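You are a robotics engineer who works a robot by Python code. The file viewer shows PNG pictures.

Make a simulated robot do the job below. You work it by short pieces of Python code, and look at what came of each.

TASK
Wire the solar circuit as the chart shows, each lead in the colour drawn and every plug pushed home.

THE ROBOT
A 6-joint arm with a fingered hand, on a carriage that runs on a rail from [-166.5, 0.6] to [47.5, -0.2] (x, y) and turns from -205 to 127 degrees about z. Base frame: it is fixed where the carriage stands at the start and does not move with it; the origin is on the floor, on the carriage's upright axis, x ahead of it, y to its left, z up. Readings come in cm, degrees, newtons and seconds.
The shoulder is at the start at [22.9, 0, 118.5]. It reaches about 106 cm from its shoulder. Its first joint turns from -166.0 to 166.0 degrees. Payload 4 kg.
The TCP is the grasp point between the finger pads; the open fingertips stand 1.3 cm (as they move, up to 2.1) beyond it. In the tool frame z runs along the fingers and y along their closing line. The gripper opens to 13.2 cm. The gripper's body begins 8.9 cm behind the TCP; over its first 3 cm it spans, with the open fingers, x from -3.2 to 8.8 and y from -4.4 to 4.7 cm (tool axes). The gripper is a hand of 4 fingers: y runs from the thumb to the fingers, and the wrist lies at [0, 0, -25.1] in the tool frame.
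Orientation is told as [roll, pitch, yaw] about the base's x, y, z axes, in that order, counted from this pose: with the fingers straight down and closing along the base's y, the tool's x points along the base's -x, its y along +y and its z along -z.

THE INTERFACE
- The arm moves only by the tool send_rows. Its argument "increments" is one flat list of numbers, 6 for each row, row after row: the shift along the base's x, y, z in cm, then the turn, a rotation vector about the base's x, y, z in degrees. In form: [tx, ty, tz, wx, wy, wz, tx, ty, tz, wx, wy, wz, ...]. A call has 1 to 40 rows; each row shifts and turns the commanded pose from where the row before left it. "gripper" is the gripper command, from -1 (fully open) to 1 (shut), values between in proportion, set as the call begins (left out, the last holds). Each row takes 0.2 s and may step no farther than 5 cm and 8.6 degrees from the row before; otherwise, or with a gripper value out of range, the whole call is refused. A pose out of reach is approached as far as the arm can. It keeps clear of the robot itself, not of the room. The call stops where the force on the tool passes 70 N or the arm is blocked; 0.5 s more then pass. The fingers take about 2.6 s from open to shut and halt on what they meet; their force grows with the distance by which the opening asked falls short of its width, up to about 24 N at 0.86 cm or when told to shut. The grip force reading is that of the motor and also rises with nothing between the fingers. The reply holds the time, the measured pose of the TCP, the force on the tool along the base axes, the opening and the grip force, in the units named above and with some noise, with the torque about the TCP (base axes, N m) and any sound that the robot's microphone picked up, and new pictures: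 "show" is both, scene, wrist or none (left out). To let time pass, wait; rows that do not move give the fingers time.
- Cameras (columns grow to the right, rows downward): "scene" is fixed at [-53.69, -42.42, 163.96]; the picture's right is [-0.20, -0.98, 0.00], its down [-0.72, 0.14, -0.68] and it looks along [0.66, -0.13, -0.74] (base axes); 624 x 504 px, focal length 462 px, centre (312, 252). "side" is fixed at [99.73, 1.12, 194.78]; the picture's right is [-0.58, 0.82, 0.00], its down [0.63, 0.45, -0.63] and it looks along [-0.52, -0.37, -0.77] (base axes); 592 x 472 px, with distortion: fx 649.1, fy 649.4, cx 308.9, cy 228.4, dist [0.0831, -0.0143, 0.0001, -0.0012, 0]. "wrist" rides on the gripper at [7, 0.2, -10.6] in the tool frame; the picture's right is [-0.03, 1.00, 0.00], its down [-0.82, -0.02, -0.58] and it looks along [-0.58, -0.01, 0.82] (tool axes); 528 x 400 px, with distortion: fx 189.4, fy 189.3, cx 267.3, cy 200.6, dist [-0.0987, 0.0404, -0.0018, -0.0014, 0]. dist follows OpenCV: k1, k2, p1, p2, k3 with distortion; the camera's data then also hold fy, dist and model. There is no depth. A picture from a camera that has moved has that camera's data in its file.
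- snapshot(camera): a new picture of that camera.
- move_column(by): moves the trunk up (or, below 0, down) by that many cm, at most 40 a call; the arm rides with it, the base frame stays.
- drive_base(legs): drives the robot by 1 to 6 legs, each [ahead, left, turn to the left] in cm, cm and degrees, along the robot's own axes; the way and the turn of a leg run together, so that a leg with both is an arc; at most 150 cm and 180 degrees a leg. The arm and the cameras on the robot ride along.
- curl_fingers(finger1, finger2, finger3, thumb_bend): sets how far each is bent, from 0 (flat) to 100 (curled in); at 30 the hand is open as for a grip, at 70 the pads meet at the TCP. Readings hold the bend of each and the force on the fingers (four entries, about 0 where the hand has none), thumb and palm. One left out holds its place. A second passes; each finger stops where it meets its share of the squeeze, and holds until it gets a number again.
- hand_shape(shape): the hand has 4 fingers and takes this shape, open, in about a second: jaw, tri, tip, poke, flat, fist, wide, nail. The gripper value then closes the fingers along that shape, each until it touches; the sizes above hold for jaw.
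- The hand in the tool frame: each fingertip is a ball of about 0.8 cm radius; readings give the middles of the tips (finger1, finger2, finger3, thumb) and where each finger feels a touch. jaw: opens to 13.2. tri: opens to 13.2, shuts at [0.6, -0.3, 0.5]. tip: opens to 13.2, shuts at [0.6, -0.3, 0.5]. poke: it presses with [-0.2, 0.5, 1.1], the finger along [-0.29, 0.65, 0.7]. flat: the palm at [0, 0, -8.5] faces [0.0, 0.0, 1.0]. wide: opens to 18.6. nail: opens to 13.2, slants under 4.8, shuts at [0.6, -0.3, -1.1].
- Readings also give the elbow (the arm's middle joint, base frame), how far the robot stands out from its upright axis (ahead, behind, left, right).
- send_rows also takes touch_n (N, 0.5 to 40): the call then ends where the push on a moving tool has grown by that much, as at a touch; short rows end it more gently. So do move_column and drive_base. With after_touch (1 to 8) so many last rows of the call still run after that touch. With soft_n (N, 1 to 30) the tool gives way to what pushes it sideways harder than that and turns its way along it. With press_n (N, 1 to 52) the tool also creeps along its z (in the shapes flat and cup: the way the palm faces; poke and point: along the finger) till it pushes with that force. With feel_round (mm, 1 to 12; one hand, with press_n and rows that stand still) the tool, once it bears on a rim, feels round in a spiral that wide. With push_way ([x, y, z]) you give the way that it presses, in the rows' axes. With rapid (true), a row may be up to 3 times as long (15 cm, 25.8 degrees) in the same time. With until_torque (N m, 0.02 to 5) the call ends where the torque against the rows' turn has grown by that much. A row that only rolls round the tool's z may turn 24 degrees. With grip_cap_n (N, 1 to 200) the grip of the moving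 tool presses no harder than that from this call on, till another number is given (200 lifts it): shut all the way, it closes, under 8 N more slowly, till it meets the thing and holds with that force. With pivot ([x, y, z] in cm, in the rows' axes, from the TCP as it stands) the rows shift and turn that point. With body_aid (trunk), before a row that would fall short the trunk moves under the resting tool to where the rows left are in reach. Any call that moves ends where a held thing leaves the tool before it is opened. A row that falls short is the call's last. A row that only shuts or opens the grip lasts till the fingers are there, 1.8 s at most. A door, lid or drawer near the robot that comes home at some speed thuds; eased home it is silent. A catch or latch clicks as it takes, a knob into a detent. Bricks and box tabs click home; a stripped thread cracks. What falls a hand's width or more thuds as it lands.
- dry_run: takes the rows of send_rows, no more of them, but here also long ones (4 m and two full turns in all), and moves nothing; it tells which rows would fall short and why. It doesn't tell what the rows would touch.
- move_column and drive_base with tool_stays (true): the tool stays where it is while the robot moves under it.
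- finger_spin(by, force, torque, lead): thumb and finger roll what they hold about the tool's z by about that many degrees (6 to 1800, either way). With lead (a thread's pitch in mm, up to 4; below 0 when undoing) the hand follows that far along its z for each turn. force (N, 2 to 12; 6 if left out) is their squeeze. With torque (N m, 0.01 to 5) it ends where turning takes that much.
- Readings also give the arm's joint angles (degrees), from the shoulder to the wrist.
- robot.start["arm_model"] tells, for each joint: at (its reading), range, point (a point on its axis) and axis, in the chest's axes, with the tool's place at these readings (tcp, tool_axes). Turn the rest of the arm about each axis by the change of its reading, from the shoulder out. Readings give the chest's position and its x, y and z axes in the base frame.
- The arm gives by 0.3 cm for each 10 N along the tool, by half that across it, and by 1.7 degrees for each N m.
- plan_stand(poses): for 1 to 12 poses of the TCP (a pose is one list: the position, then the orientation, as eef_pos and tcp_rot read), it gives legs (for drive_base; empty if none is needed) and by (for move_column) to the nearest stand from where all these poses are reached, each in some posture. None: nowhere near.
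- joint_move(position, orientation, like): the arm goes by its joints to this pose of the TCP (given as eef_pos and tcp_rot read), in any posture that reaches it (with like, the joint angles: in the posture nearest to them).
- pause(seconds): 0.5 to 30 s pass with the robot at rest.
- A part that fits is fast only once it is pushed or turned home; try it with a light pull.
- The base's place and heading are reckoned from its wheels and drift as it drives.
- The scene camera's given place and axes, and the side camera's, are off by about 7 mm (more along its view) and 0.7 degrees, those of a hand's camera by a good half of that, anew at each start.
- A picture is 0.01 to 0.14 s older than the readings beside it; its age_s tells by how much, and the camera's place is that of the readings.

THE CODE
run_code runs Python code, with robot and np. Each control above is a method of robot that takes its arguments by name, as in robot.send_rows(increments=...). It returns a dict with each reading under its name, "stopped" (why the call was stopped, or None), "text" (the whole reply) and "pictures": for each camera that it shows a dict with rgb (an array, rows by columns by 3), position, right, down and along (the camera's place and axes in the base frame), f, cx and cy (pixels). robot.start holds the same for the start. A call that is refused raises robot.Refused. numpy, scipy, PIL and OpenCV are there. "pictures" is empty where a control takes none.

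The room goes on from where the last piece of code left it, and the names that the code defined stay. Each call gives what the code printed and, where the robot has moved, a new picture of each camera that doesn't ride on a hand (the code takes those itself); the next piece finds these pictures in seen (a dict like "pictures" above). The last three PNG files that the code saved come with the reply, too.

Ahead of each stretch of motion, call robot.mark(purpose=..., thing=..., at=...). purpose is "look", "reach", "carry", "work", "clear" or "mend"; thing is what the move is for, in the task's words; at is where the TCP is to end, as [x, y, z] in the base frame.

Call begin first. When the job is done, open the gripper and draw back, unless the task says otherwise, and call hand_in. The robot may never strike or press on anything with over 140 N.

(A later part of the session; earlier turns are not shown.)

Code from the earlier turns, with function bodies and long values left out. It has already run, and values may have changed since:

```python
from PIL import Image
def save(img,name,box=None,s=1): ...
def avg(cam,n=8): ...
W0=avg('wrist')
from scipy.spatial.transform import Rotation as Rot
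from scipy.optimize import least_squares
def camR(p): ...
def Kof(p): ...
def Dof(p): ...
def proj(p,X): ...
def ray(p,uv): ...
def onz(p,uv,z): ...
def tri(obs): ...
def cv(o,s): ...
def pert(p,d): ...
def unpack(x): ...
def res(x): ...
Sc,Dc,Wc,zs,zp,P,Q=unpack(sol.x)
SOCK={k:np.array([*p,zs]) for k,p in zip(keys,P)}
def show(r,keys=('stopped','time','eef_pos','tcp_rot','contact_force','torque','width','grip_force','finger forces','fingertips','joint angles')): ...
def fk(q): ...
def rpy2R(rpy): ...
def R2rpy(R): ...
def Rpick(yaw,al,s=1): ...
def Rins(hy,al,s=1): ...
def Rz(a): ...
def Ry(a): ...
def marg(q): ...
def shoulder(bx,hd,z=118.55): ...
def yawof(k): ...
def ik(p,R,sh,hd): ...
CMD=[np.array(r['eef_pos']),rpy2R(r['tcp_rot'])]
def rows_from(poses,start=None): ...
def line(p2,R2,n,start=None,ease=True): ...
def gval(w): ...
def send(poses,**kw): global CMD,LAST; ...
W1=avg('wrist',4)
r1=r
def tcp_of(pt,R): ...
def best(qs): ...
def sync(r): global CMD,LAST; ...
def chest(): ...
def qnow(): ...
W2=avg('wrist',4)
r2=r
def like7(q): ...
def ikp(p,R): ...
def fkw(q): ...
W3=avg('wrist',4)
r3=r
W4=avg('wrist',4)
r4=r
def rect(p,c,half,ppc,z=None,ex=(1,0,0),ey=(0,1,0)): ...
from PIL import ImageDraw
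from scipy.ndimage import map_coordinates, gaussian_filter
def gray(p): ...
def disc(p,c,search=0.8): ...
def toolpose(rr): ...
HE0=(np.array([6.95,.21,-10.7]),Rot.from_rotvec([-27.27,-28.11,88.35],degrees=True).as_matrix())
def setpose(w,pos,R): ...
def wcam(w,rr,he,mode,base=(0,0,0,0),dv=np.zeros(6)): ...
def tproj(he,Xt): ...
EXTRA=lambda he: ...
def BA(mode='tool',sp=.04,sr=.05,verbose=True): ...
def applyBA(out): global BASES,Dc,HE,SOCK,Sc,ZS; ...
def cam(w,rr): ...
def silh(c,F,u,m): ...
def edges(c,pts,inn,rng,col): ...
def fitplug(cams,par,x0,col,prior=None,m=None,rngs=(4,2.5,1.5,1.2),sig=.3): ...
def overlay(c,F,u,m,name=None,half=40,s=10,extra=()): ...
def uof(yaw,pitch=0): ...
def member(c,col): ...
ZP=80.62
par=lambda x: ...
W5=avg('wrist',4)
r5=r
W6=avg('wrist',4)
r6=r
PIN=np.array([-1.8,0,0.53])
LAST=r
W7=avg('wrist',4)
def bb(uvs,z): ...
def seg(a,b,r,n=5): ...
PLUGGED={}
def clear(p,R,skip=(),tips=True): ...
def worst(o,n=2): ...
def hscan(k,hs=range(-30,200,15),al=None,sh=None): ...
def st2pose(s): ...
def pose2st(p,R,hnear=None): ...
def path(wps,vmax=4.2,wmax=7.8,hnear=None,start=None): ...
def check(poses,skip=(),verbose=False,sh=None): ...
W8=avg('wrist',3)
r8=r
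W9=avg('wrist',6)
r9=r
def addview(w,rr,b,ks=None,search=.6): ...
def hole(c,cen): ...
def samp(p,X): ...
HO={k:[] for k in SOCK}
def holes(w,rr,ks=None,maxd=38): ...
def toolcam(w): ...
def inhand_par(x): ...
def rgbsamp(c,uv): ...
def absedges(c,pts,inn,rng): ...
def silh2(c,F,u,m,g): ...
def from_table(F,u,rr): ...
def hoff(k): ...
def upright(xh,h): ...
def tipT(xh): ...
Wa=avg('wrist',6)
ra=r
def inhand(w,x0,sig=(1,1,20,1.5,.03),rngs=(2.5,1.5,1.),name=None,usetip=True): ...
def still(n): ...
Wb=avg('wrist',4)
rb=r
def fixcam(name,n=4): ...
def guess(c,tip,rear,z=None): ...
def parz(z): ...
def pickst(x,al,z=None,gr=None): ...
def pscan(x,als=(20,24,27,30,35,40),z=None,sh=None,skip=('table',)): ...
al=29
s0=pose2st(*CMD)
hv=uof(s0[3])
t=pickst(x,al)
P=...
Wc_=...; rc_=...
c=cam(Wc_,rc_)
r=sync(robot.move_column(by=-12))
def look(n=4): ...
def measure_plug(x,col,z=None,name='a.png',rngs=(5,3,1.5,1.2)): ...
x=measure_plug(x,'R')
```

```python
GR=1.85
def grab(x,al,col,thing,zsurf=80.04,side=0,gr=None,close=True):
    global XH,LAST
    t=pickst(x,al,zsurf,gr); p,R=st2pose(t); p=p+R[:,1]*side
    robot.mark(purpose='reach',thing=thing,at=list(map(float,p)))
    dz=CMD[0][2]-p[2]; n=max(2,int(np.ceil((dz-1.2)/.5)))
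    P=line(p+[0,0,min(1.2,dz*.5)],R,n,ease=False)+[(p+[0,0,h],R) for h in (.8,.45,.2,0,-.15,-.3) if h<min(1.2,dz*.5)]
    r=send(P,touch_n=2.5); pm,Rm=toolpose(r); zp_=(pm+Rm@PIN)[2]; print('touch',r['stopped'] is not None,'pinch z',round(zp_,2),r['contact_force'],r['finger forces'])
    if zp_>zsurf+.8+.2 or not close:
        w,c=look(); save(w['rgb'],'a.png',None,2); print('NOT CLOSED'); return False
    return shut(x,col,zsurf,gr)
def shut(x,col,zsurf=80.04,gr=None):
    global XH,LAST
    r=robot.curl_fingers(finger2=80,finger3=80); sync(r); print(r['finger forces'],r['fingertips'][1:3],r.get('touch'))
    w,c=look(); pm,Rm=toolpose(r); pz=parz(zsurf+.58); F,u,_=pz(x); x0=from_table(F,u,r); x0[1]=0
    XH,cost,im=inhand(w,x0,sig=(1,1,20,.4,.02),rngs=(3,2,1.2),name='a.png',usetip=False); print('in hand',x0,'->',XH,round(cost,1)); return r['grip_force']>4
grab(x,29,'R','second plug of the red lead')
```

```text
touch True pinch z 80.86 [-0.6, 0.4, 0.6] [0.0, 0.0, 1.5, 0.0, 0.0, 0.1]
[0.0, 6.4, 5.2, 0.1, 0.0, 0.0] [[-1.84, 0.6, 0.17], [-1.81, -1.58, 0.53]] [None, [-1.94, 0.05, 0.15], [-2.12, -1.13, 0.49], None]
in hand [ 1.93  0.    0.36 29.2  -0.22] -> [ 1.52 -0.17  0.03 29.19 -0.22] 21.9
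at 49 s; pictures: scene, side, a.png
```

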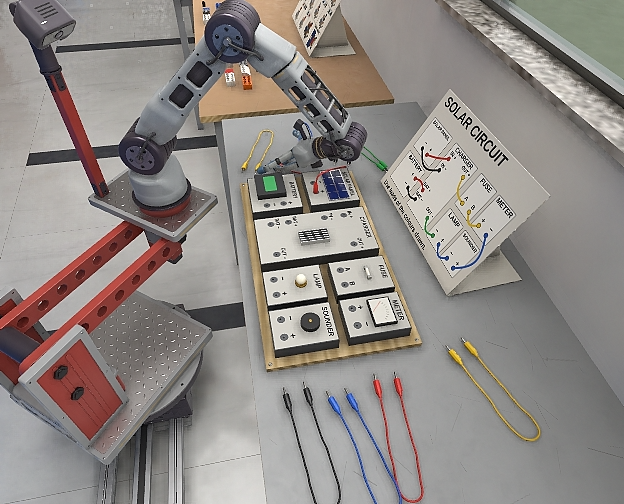

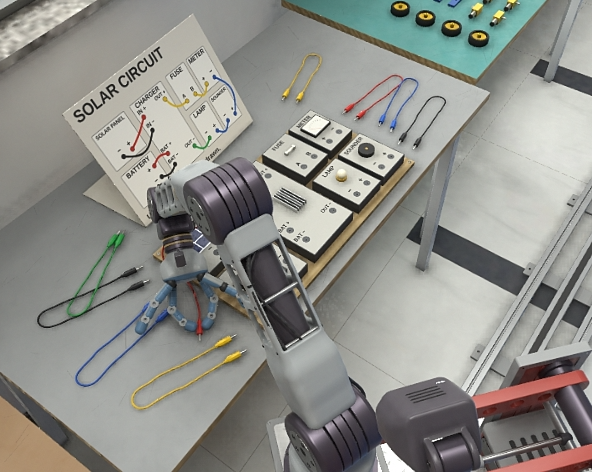

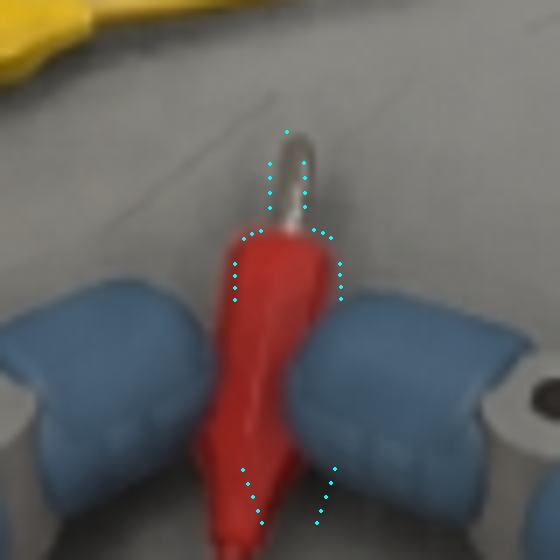

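```python
robot.mark(purpose='mend',thing='second plug of the red lead, askew in the pinch',at=list(map(float,CMD[0])))
r=sync(robot.curl_fingers(finger2=63,finger3=63)); show(r,('finger forces','fingertips','eef_pos','tcp_rot'))
x=measure_plug(x+[-.2,.15,-8],'R')
print(pose2st(*CMD),pickst(x,29))
```

```text
{'finger forces': [0.0, 0.0, 0.8, 0.0, 0.0, 0.1], 'fingertips': [[1.84, 10.15, -1.28], [-1.79, 1.98, 0.56], [-1.81, -1.58, 0.53], [1.82, -10.0, -1.4]], 'eef_pos': [58.3, -55.89, 82.67], 'tcp_rot': [0.4, 60.8, -127.8]}
plug [ 58.78 -54.97  52.09] cost 6.9
[ 58.05 -56.22  80.84  51.85 -60.8 ] [ 57.64 -56.43  80.84  52.09 -61.  ]
at 51 s; pictures: scene, side, a.png
```

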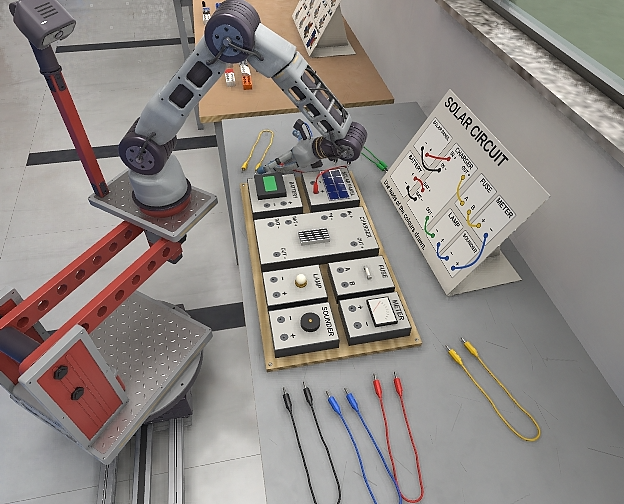

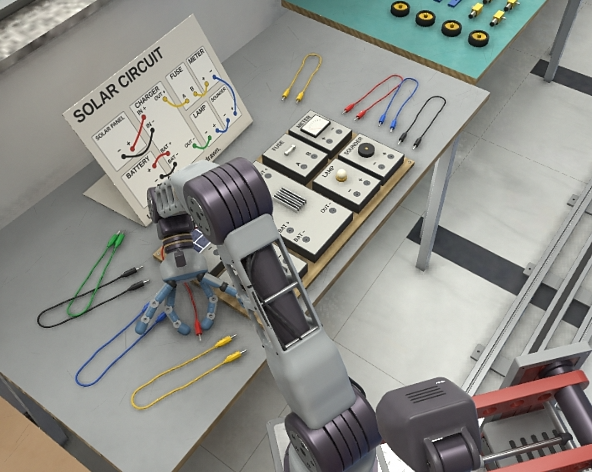

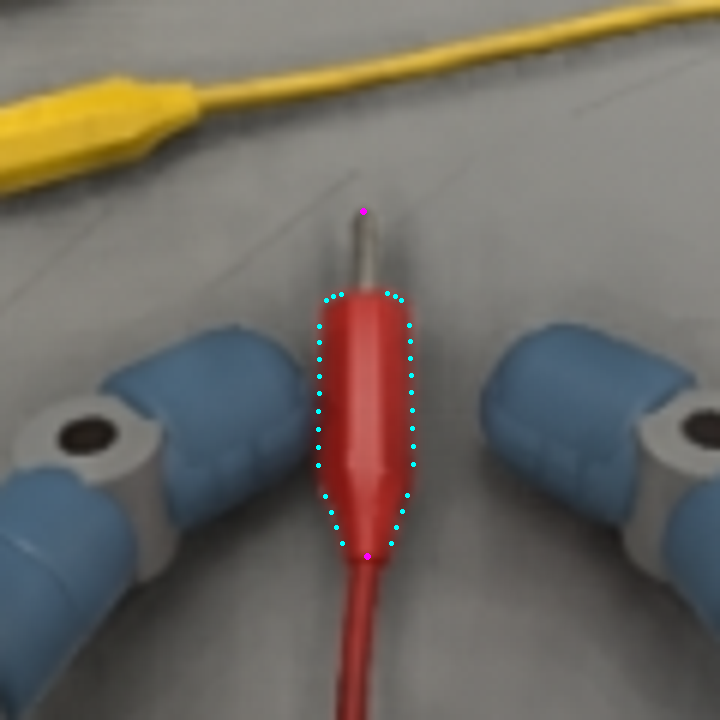

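```python
t=pickst(x,29); t[2]=80.94; p,R=st2pose(t)
r=send([(CMD[0]+[0,0,.12],CMD[1]),(p,R),(p,R),(p,R)]); show(r,('finger forces','fingertips','contact_force')); print(pose2st(*toolpose(r)))
if max(r['finger forces'])<.35: shut(x,'R')
```

```text
{'finger forces': [0.0, 0.0, 0.1, 0.0, 0.0, 0.0], 'fingertips': [[1.84, 10.15, -1.28], [-1.79, 1.98, 0.56], [-1.84, -2.05, 0.47], [1.82, -10.0, -1.4]], 'contact_force': [-0.1, -0.2, 0.1]}
[ 57.8  -56.37  81.04  51.79 -61.  ]
[0.0, 5.7, 5.9, 0.0, 0.1, 0.0] [[-1.85, 1.13, 0.2], [-1.81, -1.11, 0.24]] [None, [-2.16, 0.59, 0.36], [-2.07, -0.5, 0.4], None]
in hand [ 1.67  0.   -0.3  28.99 -0.46] -> [ 1.72 -0.    0.46 29.02 -0.46] 10.1
at 53 s; pictures: scene, side, a.png
```

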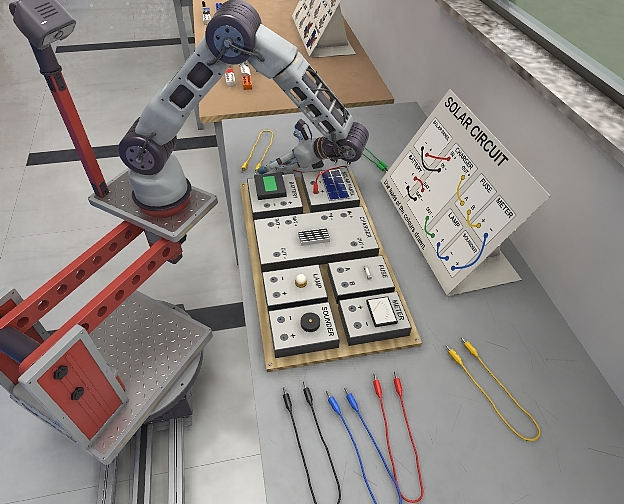

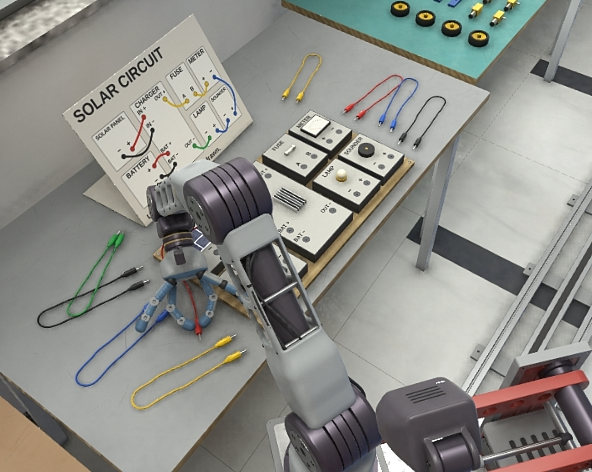

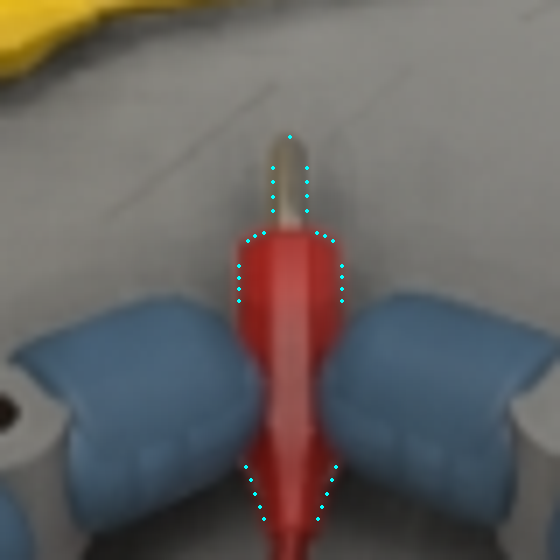

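```python
r=sync(robot.curl_fingers(finger2=65,finger3=65)); s0=pose2st(*CMD); print(s0)
p=CMD[0]+[0,0,80.89-s0[2]]; r=send([(p,CMD[1])]*3); show(r,('finger forces','fingertips','contact_force')); print(pose2st(*toolpose(r)))
x=measure_plug(x,'R',name='b.png'); print(pickst(x,29))
if max(r['finger forces'])<.35: shut(x,'R')
```

```text
[ 57.81 -56.35  81.05  51.79 -61.  ]
{'finger forces': [0.1, 3.4, 0.0, 0.1, 0.1, 0.1], 'fingertips': [[1.84, 10.15, -1.28], [-1.81, 1.57, 0.52], [-1.75, -1.57, 0.52], [1.82, -10.0, -1.4]], 'contact_force': [-0.5, 0.5, 3.8]}
[ 57.71 -56.29  80.86  51.9  -61.2 ]
plug [ 58.67 -55.01  50.71] cost 6.6
[ 57.5  -56.44  80.84  50.71 -61.  ]
at 55 s; pictures: scene, side, b.png
```

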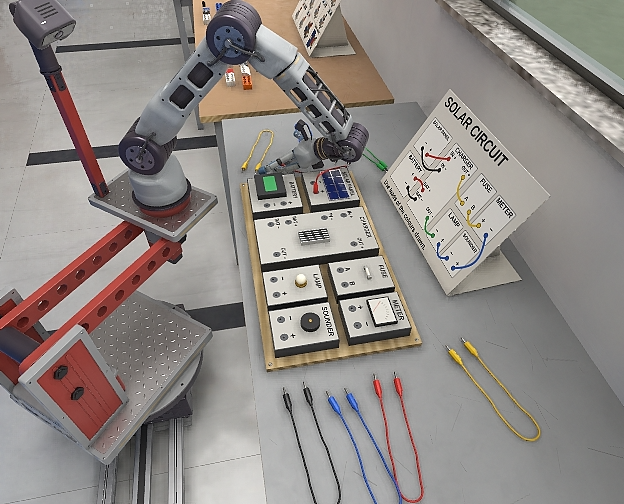

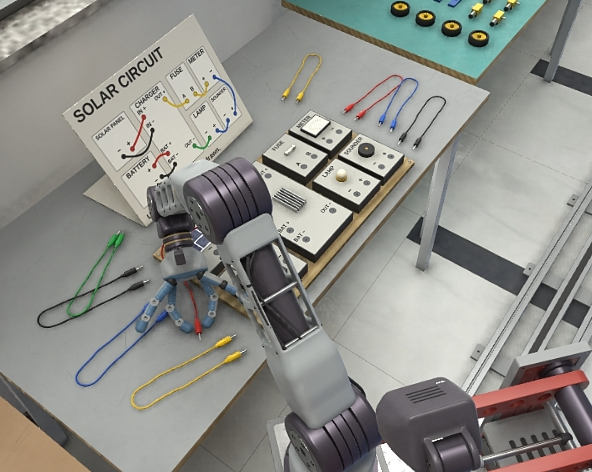

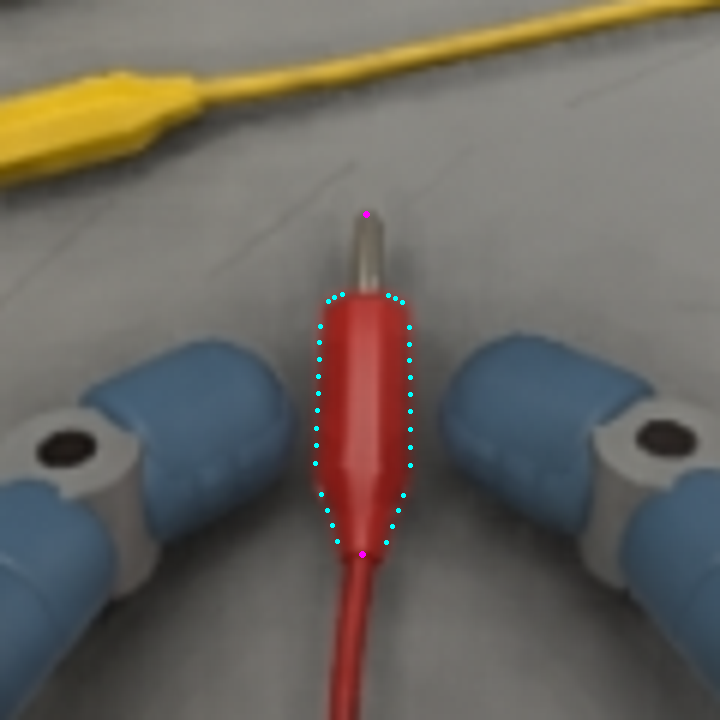

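```python
r=send([(CMD[0]+[-.06,-.07,.08],CMD[1])]*3); show(r,('finger forces','fingertips','contact_force')); print(pose2st(*toolpose(r)))
if max(r['finger forces'])<.6: shut(x,'R')
```

```text
{'finger forces': [0.0, 0.0, 2.2, 0.0, 0.0, 0.0], 'fingertips': [[1.84, 10.15, -1.28], [-1.71, 1.37, 0.44], [-1.75, -1.57, 0.52], [1.82, -10.0, -1.4]], 'contact_force': [0.0, 0.2, 2.8]}
[ 57.66 -56.48  80.72  51.91 -61.  ]
at 56 s; pictures: scene, side
```

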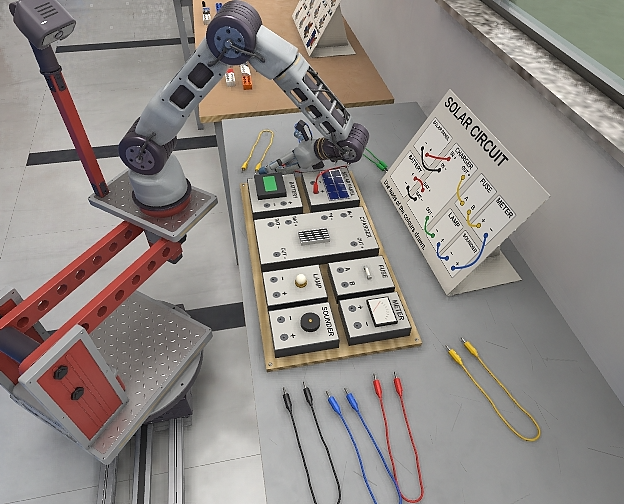

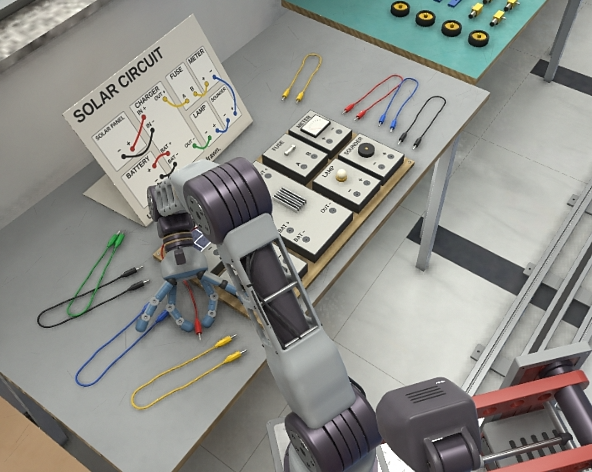

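```python
w,c=look(); save(w['rgb'],'a.png',(150,130,390,330),4); print(LAST['text'])
p,R=toolpose(LAST); pc=np.array(w['position']); Rc=camR(w)@HE0[1].T; print(pose2st(p,R),pose2st(pc-Rc@HE0[0],Rc),pose2st(*CMD))
```

```text
time: 55.6
eef_pos: [57.92, -56.16, 82.55]
tcp_rot: [-0.7, 61.0, -128.7]
contact_force: [0.0, 0.2, 2.8]
mean force: [0.73, 0.47, 3.52]
torque: [0.01, -0.01, 0.02]
width: 18.78
grip_force: 1.5
shape: fingers
bend: [2.0, 67.0, 65.0, 0.0]
finger forces: [0.0, 0.0, 2.2, 0.0, 0.0, 0.0]
fingertips: [[1.84, 10.15, -1.28], [-1.71, 1.37, 0.44], [-1.75, -1.57, 0.52], [1.82, -10.0, -1.4]]
touch: [-, -, [-2.28, -1.53, 1.47], -]
joint angles: [68.8, 35.9, 0.0, 103.0, 17.0, 100.3, -77.0]
elbow: [53.45, -47.27, 120.64]
joints allow a turn about the tool's z of: [250.0, -90.0]
trunk travel left (down, up): [-20.0, 42.8]
robot x, y, heading: [37.89, -0.5, -39.8]
stands out: [62.7, 183.1, 30.9, 155.6]
chest position: [62.43, -20.72, 88.59]
chest axes: [[0.7661, -0.6427, 0.0], [0.6427, 0.7661, 0.0], [0.0, 0.0001, 1.0]]
[ 57.66 -56.48  80.72  51.91 -61.  ] [ 57.77 -56.32  80.87  51.81 -61.08] [ 57.75 -56.42  80.97  51.79 -61.  ]
at 56 s; pictures: a.png
```

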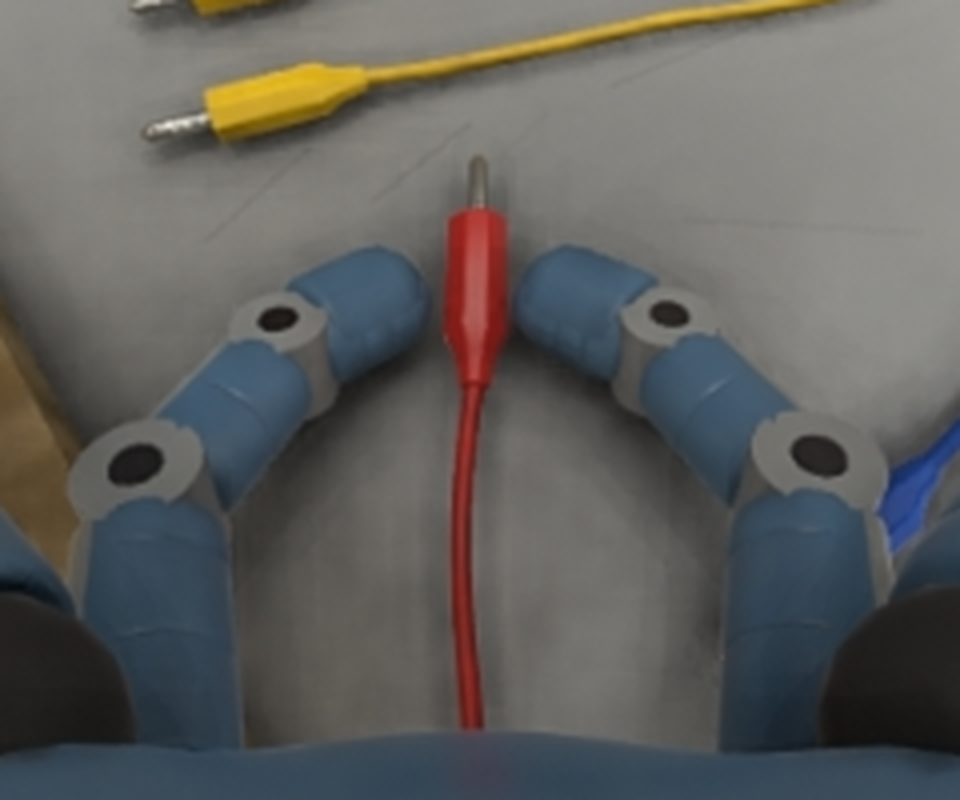

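```python
r=send([(CMD[0]+[0,0,.1],CMD[1])]*3); show(r,('finger forces','fingertips','contact_force','mean force')); print(pose2st(*toolpose(r)))
if max(r['finger forces'])<1.0: shut(x,'R')
```

```text
{'finger forces': [0.0, 0.1, 0.0, 0.0, 0.0, 0.0], 'fingertips': [[1.84, 10.15, -1.28], [-1.79, 1.69, 0.55], [-1.75, -1.8, 0.49], [1.82, -10.0, -1.4]], 'contact_force': [-0.7, -0.8, 0.6], 'mean force': [-0.17, -0.17, 1.05]}
[ 57.63 -56.49  80.75  52.   -61.  ]
[0.0, 6.9, 7.0, 0.0, 0.0, 0.0] [[-1.81, 1.23, 0.41], [-1.83, -0.99, 0.34]] [None, [-1.86, 0.75, 0.35], [-1.85, -0.56, 0.42], None]
in hand [ 1.8   0.    1.29 29.01 -0.12] -> [ 1.89 -0.02 -0.69 28.92 -0.12] 21.2
at 58 s; pictures: scene, side, a.png
```

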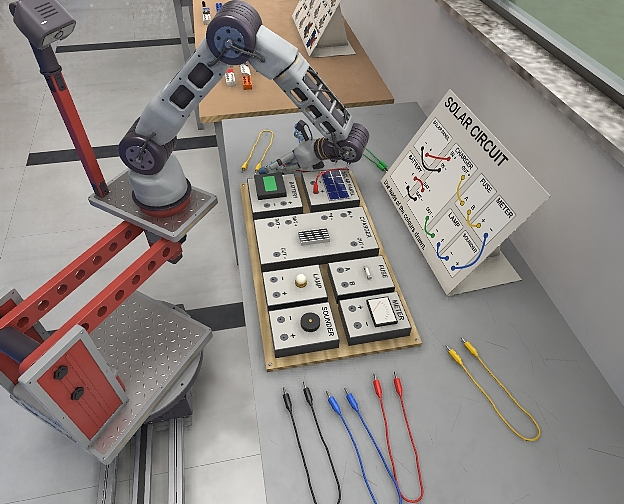

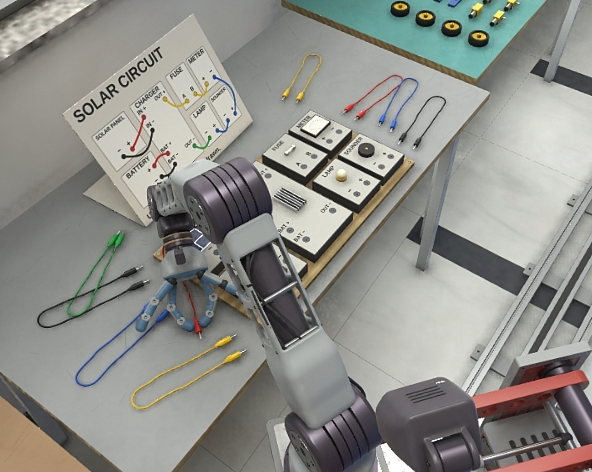

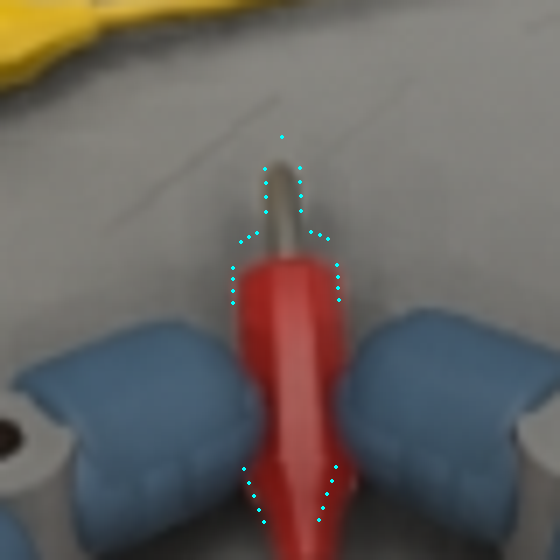

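```python
ALLV=[(W0,robot.start),(W1,r1),(W2,r2),(W3,r3),(W4,r4),(W5,r5),(W6,r6),(W8,r8),(W9,r9),(Wa,ra),(Wb,rb),(Wc_,rc_)]
wn=avg('wrist',4); ALLV.append((wn,LAST))
T=np.array([np.r_[toolpose(rr)[1].T@(w['position']-toolpose(rr)[0]),Rot.from_matrix(toolpose(rr)[1].T@camR(w)).as_rotvec(degrees=True)] for w,rr in ALLV]); print(T.mean(0),T.std(0))
HEN=(T.mean(0)[:3],Rot.from_rotvec(T.mean(0)[3:],degrees=True).as_matrix())
def fused(w,rr):
    p,R=toolpose(rr); Rc=camR(w)@HEN[1].T; Rm=Rot.from_matrix(np.array([R,Rc])).mean().as_matrix()
    return (p+np.array(w['position'])-Rm@HEN[0])/2,Rm
def wcam(w,rr,he,mode,base=(0,0,0,0),dv=np.zeros(6)):
    if 'fz' not in w: w['fz']=fused(w,rr)
    p,R=w['fz']; pos=p+R@HE0[0]; Rc=R@HE0[1]
    pos=pos+R@he[:3]+dv[:3]; Rc=Rot.from_rotvec(dv[3:],degrees=True).as_matrix()@Rc@Rot.from_rotvec(he[3:6],degrees=True).as_matrix()
    b=np.array([*rr['robot x, y, heading'][:2],0]); Q=Rz(base[2])
    return setpose(w,Q@(pos-b)+b+[base[0],base[1],0],Q@Rc)
addview(Wa,ra,1); out=BA(sp=.05,sr=.06); applyBA(out); print(out[5])
def inhand(w,x0,col,sig=(1,1,20,1.5,.03),name=None,usetip=True,coarse=True):
    c=toolcam(w); x=np.array(x0,float); x0=x.copy(); M=member(c,col); body=np.r_[0:9,13:22,26:32]; ispin=np.ones(35,bool); ispin[body]=False
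    if coarse:
        best=(-9e9,x)
        for da in np.arange(-.6,.61,.1):
            for dy in np.arange(-.5,.51,.1):
                for dps in (-12,-8,-4,0,4,8,12):
                    y=x0+[da,dy,dps,0,0]; pts,inn=silh2(c,*inhand_par(y),0); Pp=proj(c,pts[body]); n=Pp-proj(c,inn[body]); n/=np.linalg.norm(n,axis=1)[:,None]
                    a,b=Pp-n*1.2,Pp+n*1.2; s=(map_coordinates(M,[a[:,1],a[:,0]],order=1)-map_coordinates(M,[b[:,1],b[:,0]],order=1)).sum()
                    if s>best[0]: best=(s,y)
        x=best[1]
    for rng in (1.6,1.1,.9):
        pts,inn=silh2(c,*inhand_par(x),0); Q,n,wt=absedges(c,pts,inn,rng); Q2,_,w2=edges(c,pts,inn,rng,col); Q[body]=Q2[body]; wt[body]=w2[body]; wt=np.clip(wt/.2,0,1)
        if not usetip: wt[-3:]=0
        if usetip is None: wt[ispin]=0
        def f(y):
            e=((proj(c,silh2(c,*inhand_par(y),0)[0])-Q)*n).sum(1)*wt/.35
            return np.r_[np.sign(e)*1.2*np.sqrt(np.log1p((e/1.2)**2)),(y-x0)/sig]
        s=least_squares(f,x); x=s.x
    F,u,m=inhand_par(x)
    u0=proj(c,F+u*.2)[0]; o=np.array([int(u0[0]-48),int(u0[1]-48)]); im=Image.fromarray(c['rgb']).crop((*o,*(o+96))).resize((576,576),Image.BICUBIC); d=ImageDraw.Draw(im)
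    for q in (proj(c,silh2(c,F,u,m,0)[0])-o+.5)*6: d.ellipse([q[0]-1.5,q[1]-1.5,q[0]+1.5,q[1]+1.5],fill=(0,255,255))
    if name: im.save(name)
    return x,s.cost,im
for w in (W7,W8,W9): print(inhand(w,[1.5,0,0,26.9,-.25],'R')[:2])
XH,cost,im=inhand(wn,[1.7,0,0,29,-.25],'R',sig=(1,1,20,.3,.02),name='a.png'); print(XH,cost)
```

```text
[  6.99   0.19 -10.7  -27.34 -28.1   88.28] [0.1  0.07 0.08 0.11 0.11 0.12]
added ['S-', 'CB+']
cost 23.5 n 284 he [-0.45 -0.14 -0.1   0.01  0.19 -0.33] +- [0.04 0.03 0.08 0.03 0.04 0.06] z 84.23 0.05 base [ 0.02 -0.08 -0.03]
[[ 0.    0.   -0.    0.01 -0.01  0.02]
 [-0.01 -0.    0.03 -0.02  0.   -0.02]
 [ 0.01  0.02 -0.01  0.02  0.03  0.04]
 [ 0.06  0.03 -0.    0.01 -0.07 -0.06]
 [-0.05  0.02 -0.02  0.01  0.03 -0.01]
 [-0.01 -0.02  0.06  0.    0.07  0.02]
 [ 0.03 -0.04 -0.04 -0.03 -0.   -0.  ]
 [-0.04 -0.01 -0.   -0.    0.01  0.01]]
(array([ 1.51, -0.02, -0.77, 24.47, -0.26]), np.float64(8.388337288779312))
(array([ 1.5 , -0.02, -1.  , 28.85, -0.26]), np.float64(5.753715328885601))
(array([ 1.48, -0.03, -1.9 , 28.  , -0.26]), np.float64(8.048555180834729))
[ 1.59  0.07 -2.9  29.06 -0.25] 7.6637877037648705
at 58 s; pictures: a.png
```

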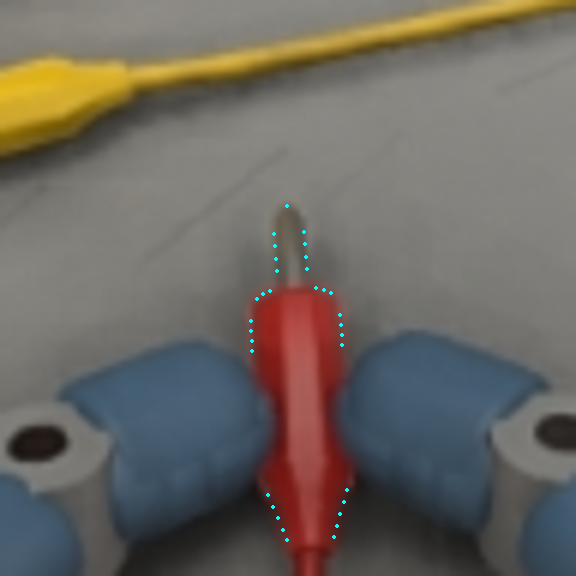

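```python
def over(k,h,gap=1.8,xh=None):
    xh=XH if xh is None else xh; R=Rins(h,xh[3]); S=SOCK[k]+(hoff(k) if HO[k] else 0); return pose2st(S+[0,0,gap]-R@tipT(xh),R,h)
def carry(wps,k,thing,skip=(),dry=False):
    P=path(wps); ok=check(P,skip=skip)
    if dry or not ok: return P
    robot.mark(purpose='carry',thing=thing,at=list(map(float,P[-1][0])))
    P=P+[P[-1]]
    for i in range(0,len(P),40):
        r=send(P[i:i+40])
        if r['stopped']: break
    show(r,('stopped','contact_force','grip_force','joint angles')); return P
def sight(k,col,n=6,usetip=True,sigth=1.5):
    global XH
    w,c=look(n); XH2,cost,im=inhand(w,XH,col,usetip=usetip,sig=(1,1,20,sigth,.03)); p,R=w['fz']
    d=disc(c,SOCK[k]); print('in hand',XH,'->',XH2,round(cost,1),'disc',None if d is None else (d[0]-SOCK[k],round(d[1],3),round(d[2],3)))
    t=np.zeros((576,576,3),np.uint8)
    if d is not None:
        o,q=hole(c,d[0]); print('hole',o,round(q,2),'before',np.round(HO[k],2).tolist())
        t=np.clip((rect(c,d[0],1.2,240).astype(float)-30)*1.8,0,255).astype(np.uint8); ti=Image.fromarray(t); dr=ImageDraw.Draw(ti); a=288+o[0]*240; b=288-o[1]*240; dr.ellipse([a-72,b-72,a+72,b+72],outline=(0,255,0)); t=np.array(ti)
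    else: o,q=None,0
    Image.fromarray(np.hstack([np.array(im),t])).save('a.png'); save(w['rgb'],'b.png',None,2)
    return dict(w=w,c=c,rr=LAST,xh=XH2,d=d,o=o,q=q,p=p,R=R)
s0=pose2st(*CMD)
P=carry([[s0[0],s0[1],85,s0[3],s0[4]],[52,-63,96,42,-35],[38,-72,98,22,8],over('IN+',12,4.5),over('IN+',12)],'IN+','red lead, plug for CHARGER IN +')
V=sight('IN+','R')
```

```text
rows 17 margin 7.0 max step 9.0 min|J5| 44.0 end [ 73  16 108 -35  44 -12] [('modules', 1.6), ('battery', 1.6), ('board', 2.5)]
{'stopped': None, 'contact_force': [-0.3, 0.7, -0.2], 'grip_force': 6.7, 'joint angles': [73.2, 15.3, 0.0, 108.0, -34.3, 44.2, -13.2]}
in hand [ 1.59  0.07 -2.9  29.06 -0.25] -> [ 1.55  0.07 -4.21 30.31 -0.26] 7.0 disc (array([0.07, 0.09, 0.  ]), 0.013, 0.831)
hole [ 0.12 -0.13  0.  ] 0.91 before []
at 61 s; pictures: scene, side, a.png, b.png
```

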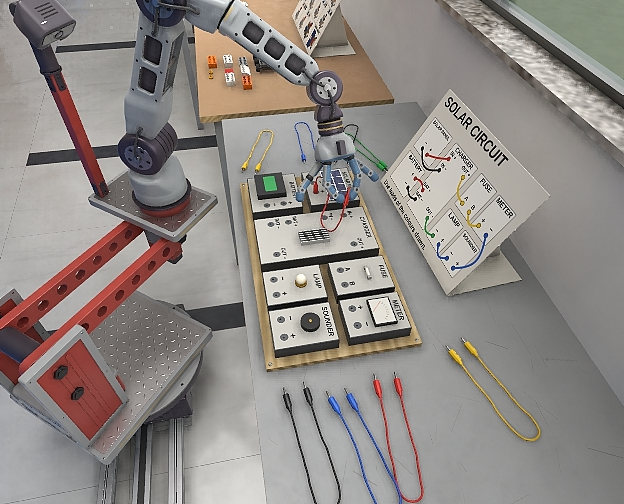

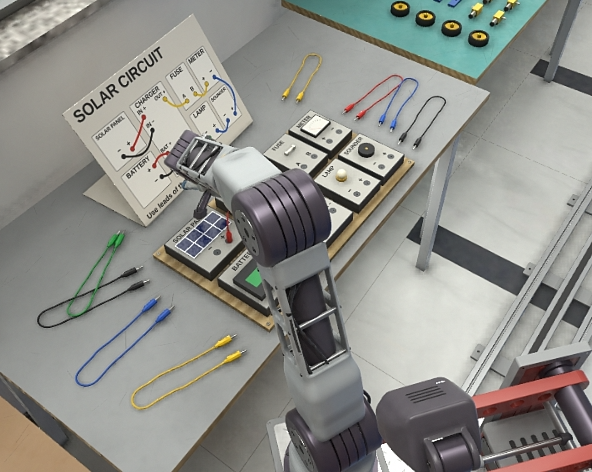

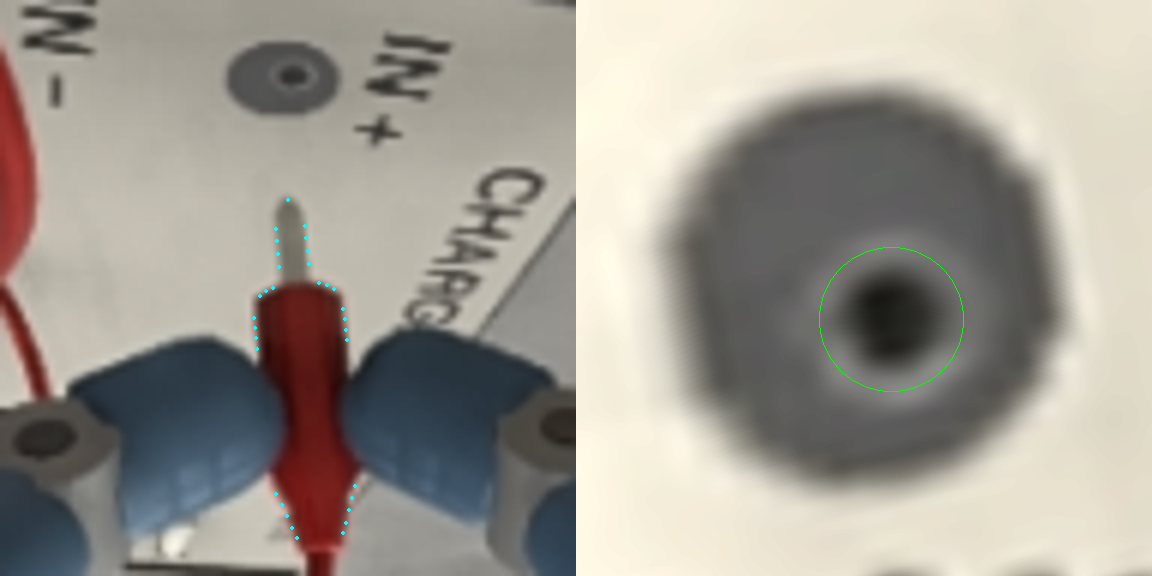

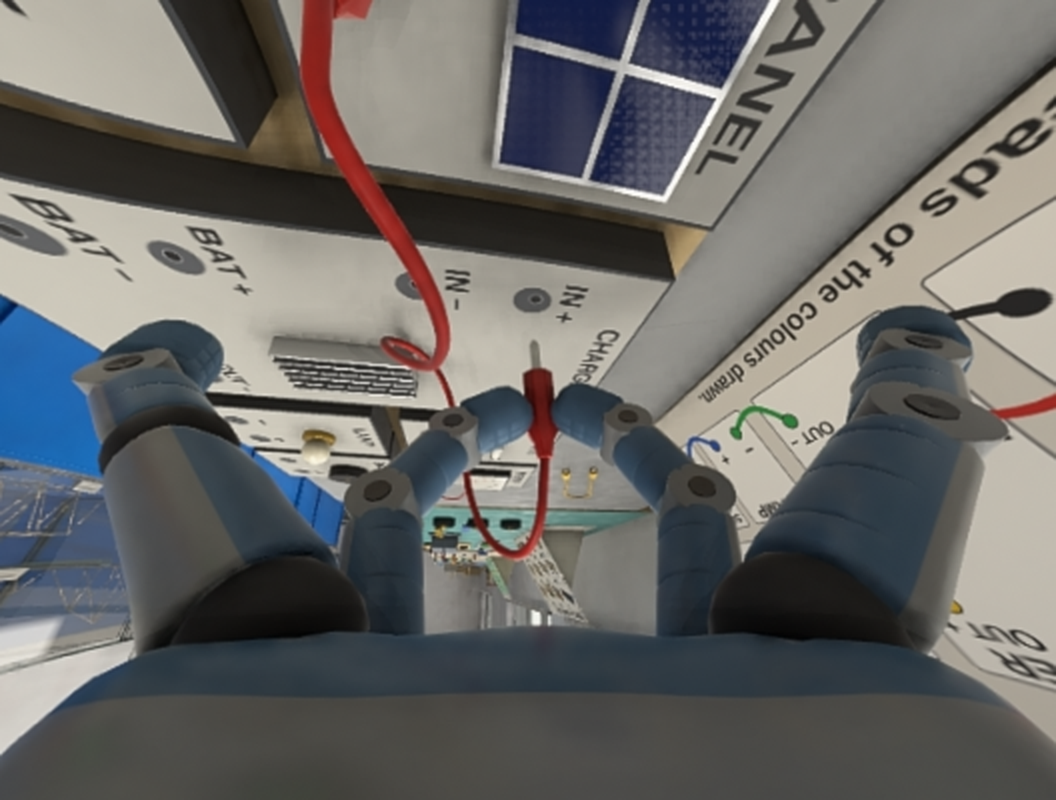

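```python
Sn=fixcam('scene',6); save(Sn['rgb'],'a.png',(280,130,400,260),8)
print(proj(Sn,SOCK['IN-']),proj(Sn,SOCK['IN+']))
c=V['c']; e=cv((0,0),2)
def trace(c1,pts1,c2,pts2):
    out=[]
    P2=np.array(pts2,float); t=np.linspace(0,len(P2)-1,300); P2=np.c_[np.interp(t,range(len(P2)),P2[:,0]),np.interp(t,range(len(P2)),P2[:,1])]
    for p in pts1:
        b=min((tri([(c1,p),(c2,q)]) for q in P2[::3]),key=lambda z:z[1][0]); out.append(np.r_[b[0],b[1][0]])
    return np.array(out)
```

```text
[[323.97 217.18]] [[343.26 214.7 ]]
at 61 s; pictures: a.png
```

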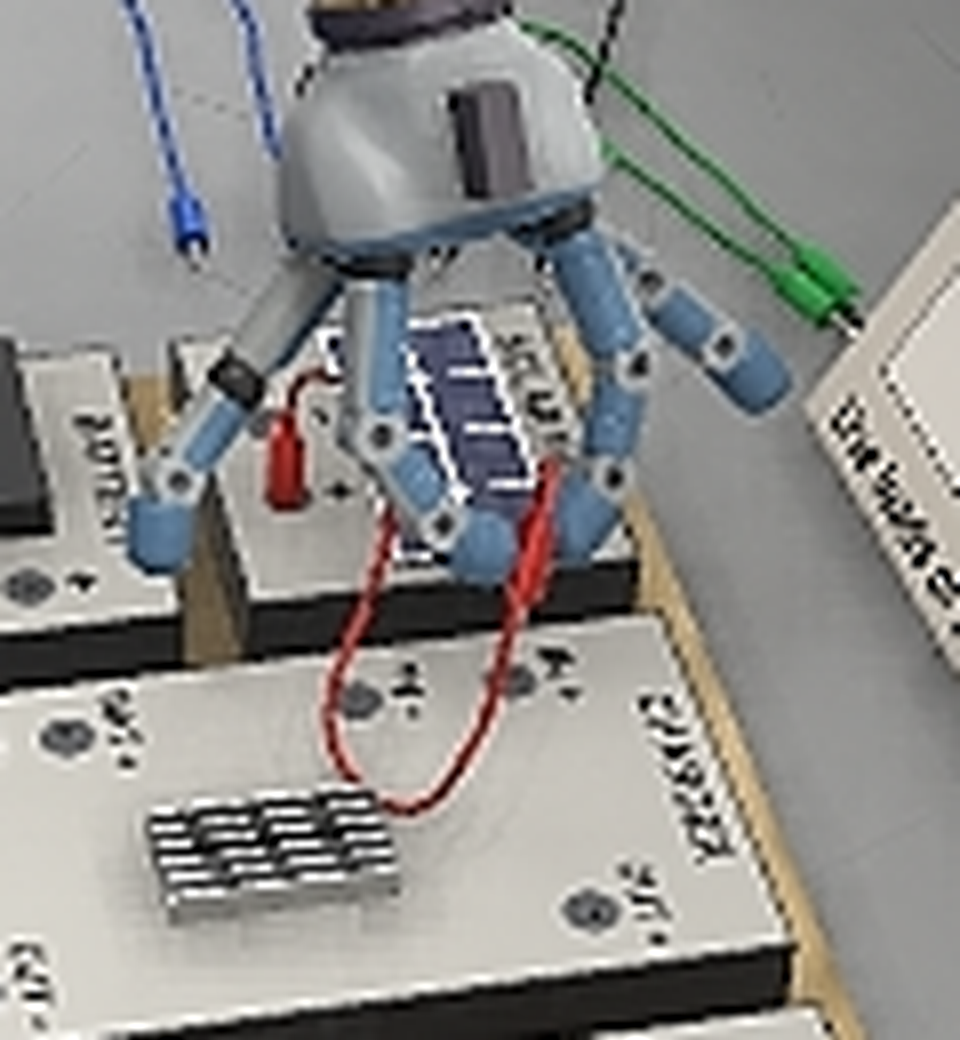

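```python
def aim(k,V,side_max=2.5,pitch=None):
    """delta from the pose of the sight to the pin standing over the hole"""
    global XH
    XH=V['xh'].copy(); c=V['c']
    if V['q']>.6: HO[k].append((V['o'][0],V['o'][1],V['q'],np.linalg.norm(SOCK[k]-c['position'])))
    d=V['d'][0]; v=d-c['position']; v/=np.linalg.norm(v); Hd=c['position']+v*((SOCK[k]-c['position'])@v); Hd=Hd*.7+d*.3
    H=Hd+hoff(k); xs=XH.copy(); xs[2]=np.clip(xs[2],-side_max,side_max)
    if pitch is not None: xs[3]=pitch
    R2=upright(xs,pose2st(V['p'],V['R'])[3]); p2=H-R2@tipT(XH)
    return p2-V['p'],R2@V['R'].T,H
def enter(k,V,thing,**kw):
    global ZTOP
    dp,dR,H=aim(k,V,**kw); p0,R0c=CMD; p=p0+dp; R=dR@R0c; ZTOP=V['p'][2]+dp[2]; print('shift',dp,'turn',Rot.from_matrix(dR).as_rotvec(degrees=True))
    robot.mark(purpose='work',thing=thing,at=list(map(float,V['p']+dp-[0,0,1.6])))
    a=line(p+[0,0,.55],R,3,ease=False)+[(p+[0,0,z],R) for z in (.4,.2,0,-.2,-.45,-.7,-.9,-1.1,-1.3)]
    r=send(a,touch_n=3.5); return depth(r)
def depth(r):
    w=robot.snapshot(camera='wrist')['pictures']['wrist']; p,R=fused(w,r); dep=ZTOP-p[2]
    print('depth',round(dep,2),'stopped',r['stopped'] is not None,'F',r['contact_force'],'fingers',r['finger forces'],[l for l in r['text'].split('\n') if 'heard' in l]); return dep
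def seat(k,col,name='a.png'):
    w,c=look(); x2,cost,im=inhand(w,XH,col,usetip=None,name=name); p,R=w['fz']; F=p+R@inhand_par(x2)[0]; print('in hand',x2,'body front',F-SOCK[k]); return x2,F-SOCK[k]
dep=enter('IN+',V,'red lead, plug into CHARGER IN +'); seat('IN+','R');
```

```text
shift [ 0.12  0.04 -2.23] turn [-2.64  0.77 -0.03]
depth 0.68 stopped True F [0.2, -0.5, -2.6] fingers [0.0, 6.8, 6.6, 0.0, 0.0, 0.1] []
in hand [ 1.6   0.1  -3.77 28.98 -0.28] body front [ 0.15 -0.06  0.84]
at 64 s; pictures: scene, side, a.png
```

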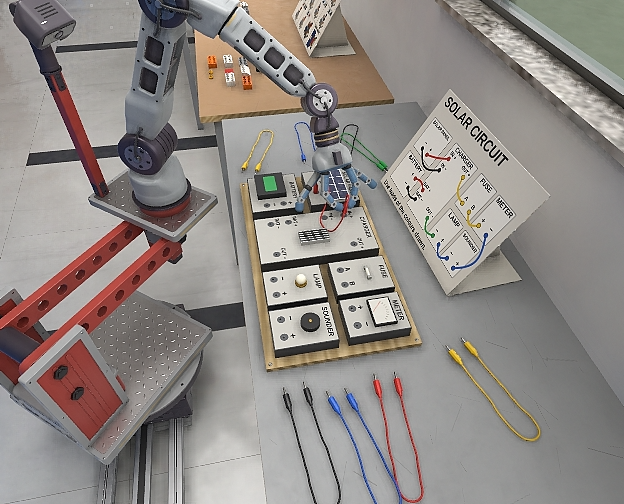

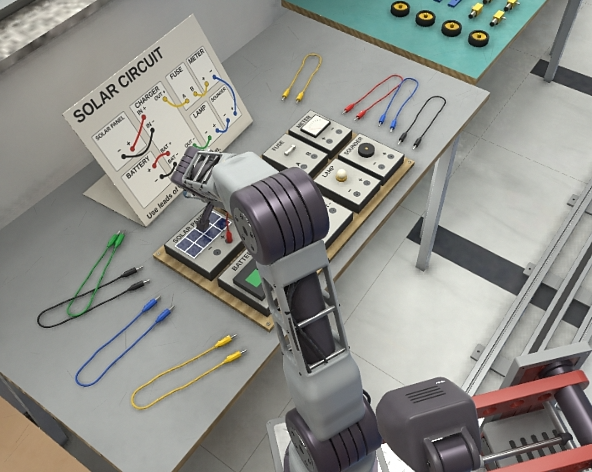

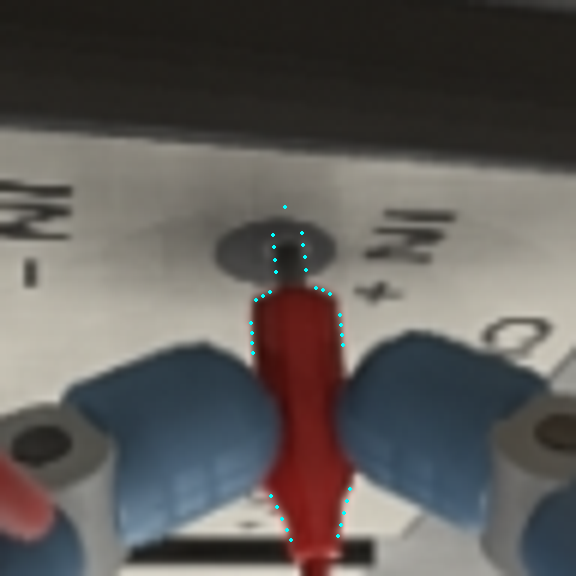

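```python
def heard(r): return [l for l in r['text'].split('\n') if 'heard' in l]
def push(dist=1.9,tn=15,level=0.,untilt=0.):
    p0,R=CMD; s=pose2st(p0,R); Rl=Rins(s[3],s[4]-untilt); rv=Rot.from_matrix(Rl@R.T).as_rotvec()*(level or (1 if untilt else 0)); n=int(np.ceil(dist/.25)); pin=p0+R@PIN; P=[]
    for i in range(1,n+1):
        Ri=Rot.from_rotvec(rv*min(1,i/(n*.6))).as_matrix()@R; P.append((pin-[0,0,dist*i/n]-Ri@PIN,Ri))
    r=send(P+[P[-1]],touch_n=tn); depth(r); print(r.get('mean force')); return r
r=push(1.9,16,level=.6); seat('IN+','R');
```

```text
depth 1.89 stopped False F [2.8, 3.0, 9.7] fingers [0.0, 6.8, 10.3, 0.0, 0.1, 0.0] ['heard: snap']
None
in hand [ 1.13  0.12 -2.95 30.7  -0.26] body front [ 0.23 -0.05  0.12]
at 66 s; pictures: scene, side, a.png
```

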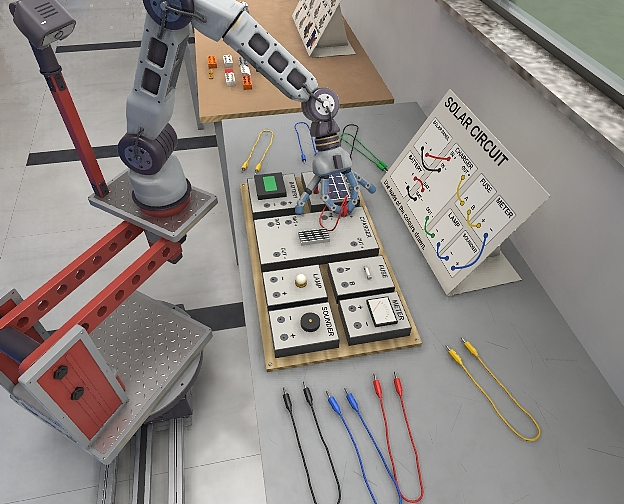

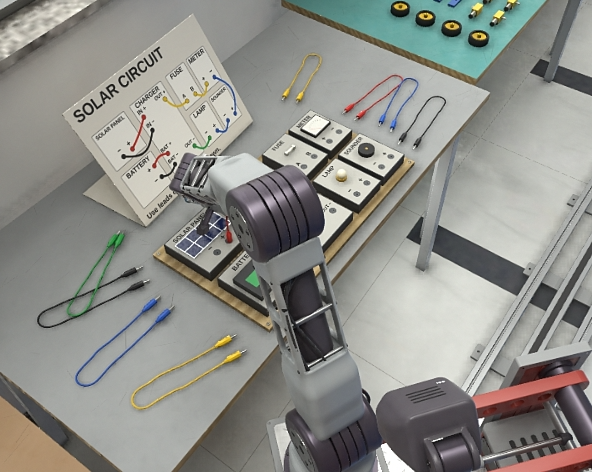

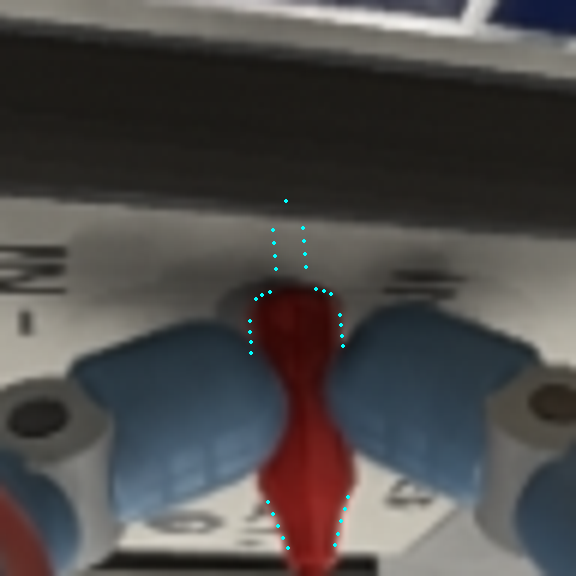

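```python
def pull_release(k,col,opening=63):
    f=LAST['contact_force']; p0,Rc=CMD; up=max(f[2],0)*.052+.2
    robot.mark(purpose='work',thing=f'plug in {NAME[k]}, light pull',at=list(map(float,np.array(LAST['eef_pos'])+[0,0,.2])))
    d=np.array([np.clip(f[0]*.02,-.1,.1),np.clip(f[1]*.02,-.1,.1),up]); r=send([(p0+d*.5,Rc),(p0+d,Rc)]+[(p0+d,Rc)]*3); print('pull',r['mean force'],heard(r))
    if -2<r['mean force'][2]:
        r=send([(CMD[0]+[0,0,(r['mean force'][2]+3.2)*.05],Rc)]*4); print('pull',r['mean force'],heard(r))
    x2,F=seat(k,col)
    if r['mean force'][2]<-1.5 and F[2]<.28:
        robot.mark(purpose='clear',thing=f'plug in {NAME[k]}',at=list(map(float,np.array(LAST['eef_pos'])+[0,0,6])))
        r=sync(robot.curl_fingers(finger2=opening,finger3=opening)); PLUGGED[k]=col; print('released',r['finger forces']); return True
    print('NOT RELEASED'); return False
NAME={'S+':'SOLAR PANEL +','S-':'SOLAR PANEL -','B+':'BATTERY +','B-':'BATTERY -','CB+':'CHARGER BAT +','CB-':'CHARGER BAT -','IN+':'CHARGER IN +','IN-':'CHARGER IN -','O+':'CHARGER OUT +','O-':'CHARGER OUT -','FA':'FUSE A','FB':'FUSE B','M+':'METER +','M-':'METER -','L+':'LAMP +','L-':'LAMP -','N+':'SOUNDER +','N-':'SOUNDER -'}
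pull_release('IN+','R',64)
w,c=look(); save(w['rgb'],'b.png',None,2)
Dn=fixcam('side',6); save(Dn['rgb'],'c.png',(20,215,200,345),6)
```

```text
pull [1.87, 0.54, -0.22] []
pull [3.02, 1.72, -3.5] []
in hand [ 1.37  0.13 -1.86 30.75 -0.26] body front [ 0.19 -0.02  0.06]
released [0.0, 0.0, 0.0, 0.0, 0.1, 0.1]
at 69 s; pictures: scene, side, a.png, b.png, c.png
```

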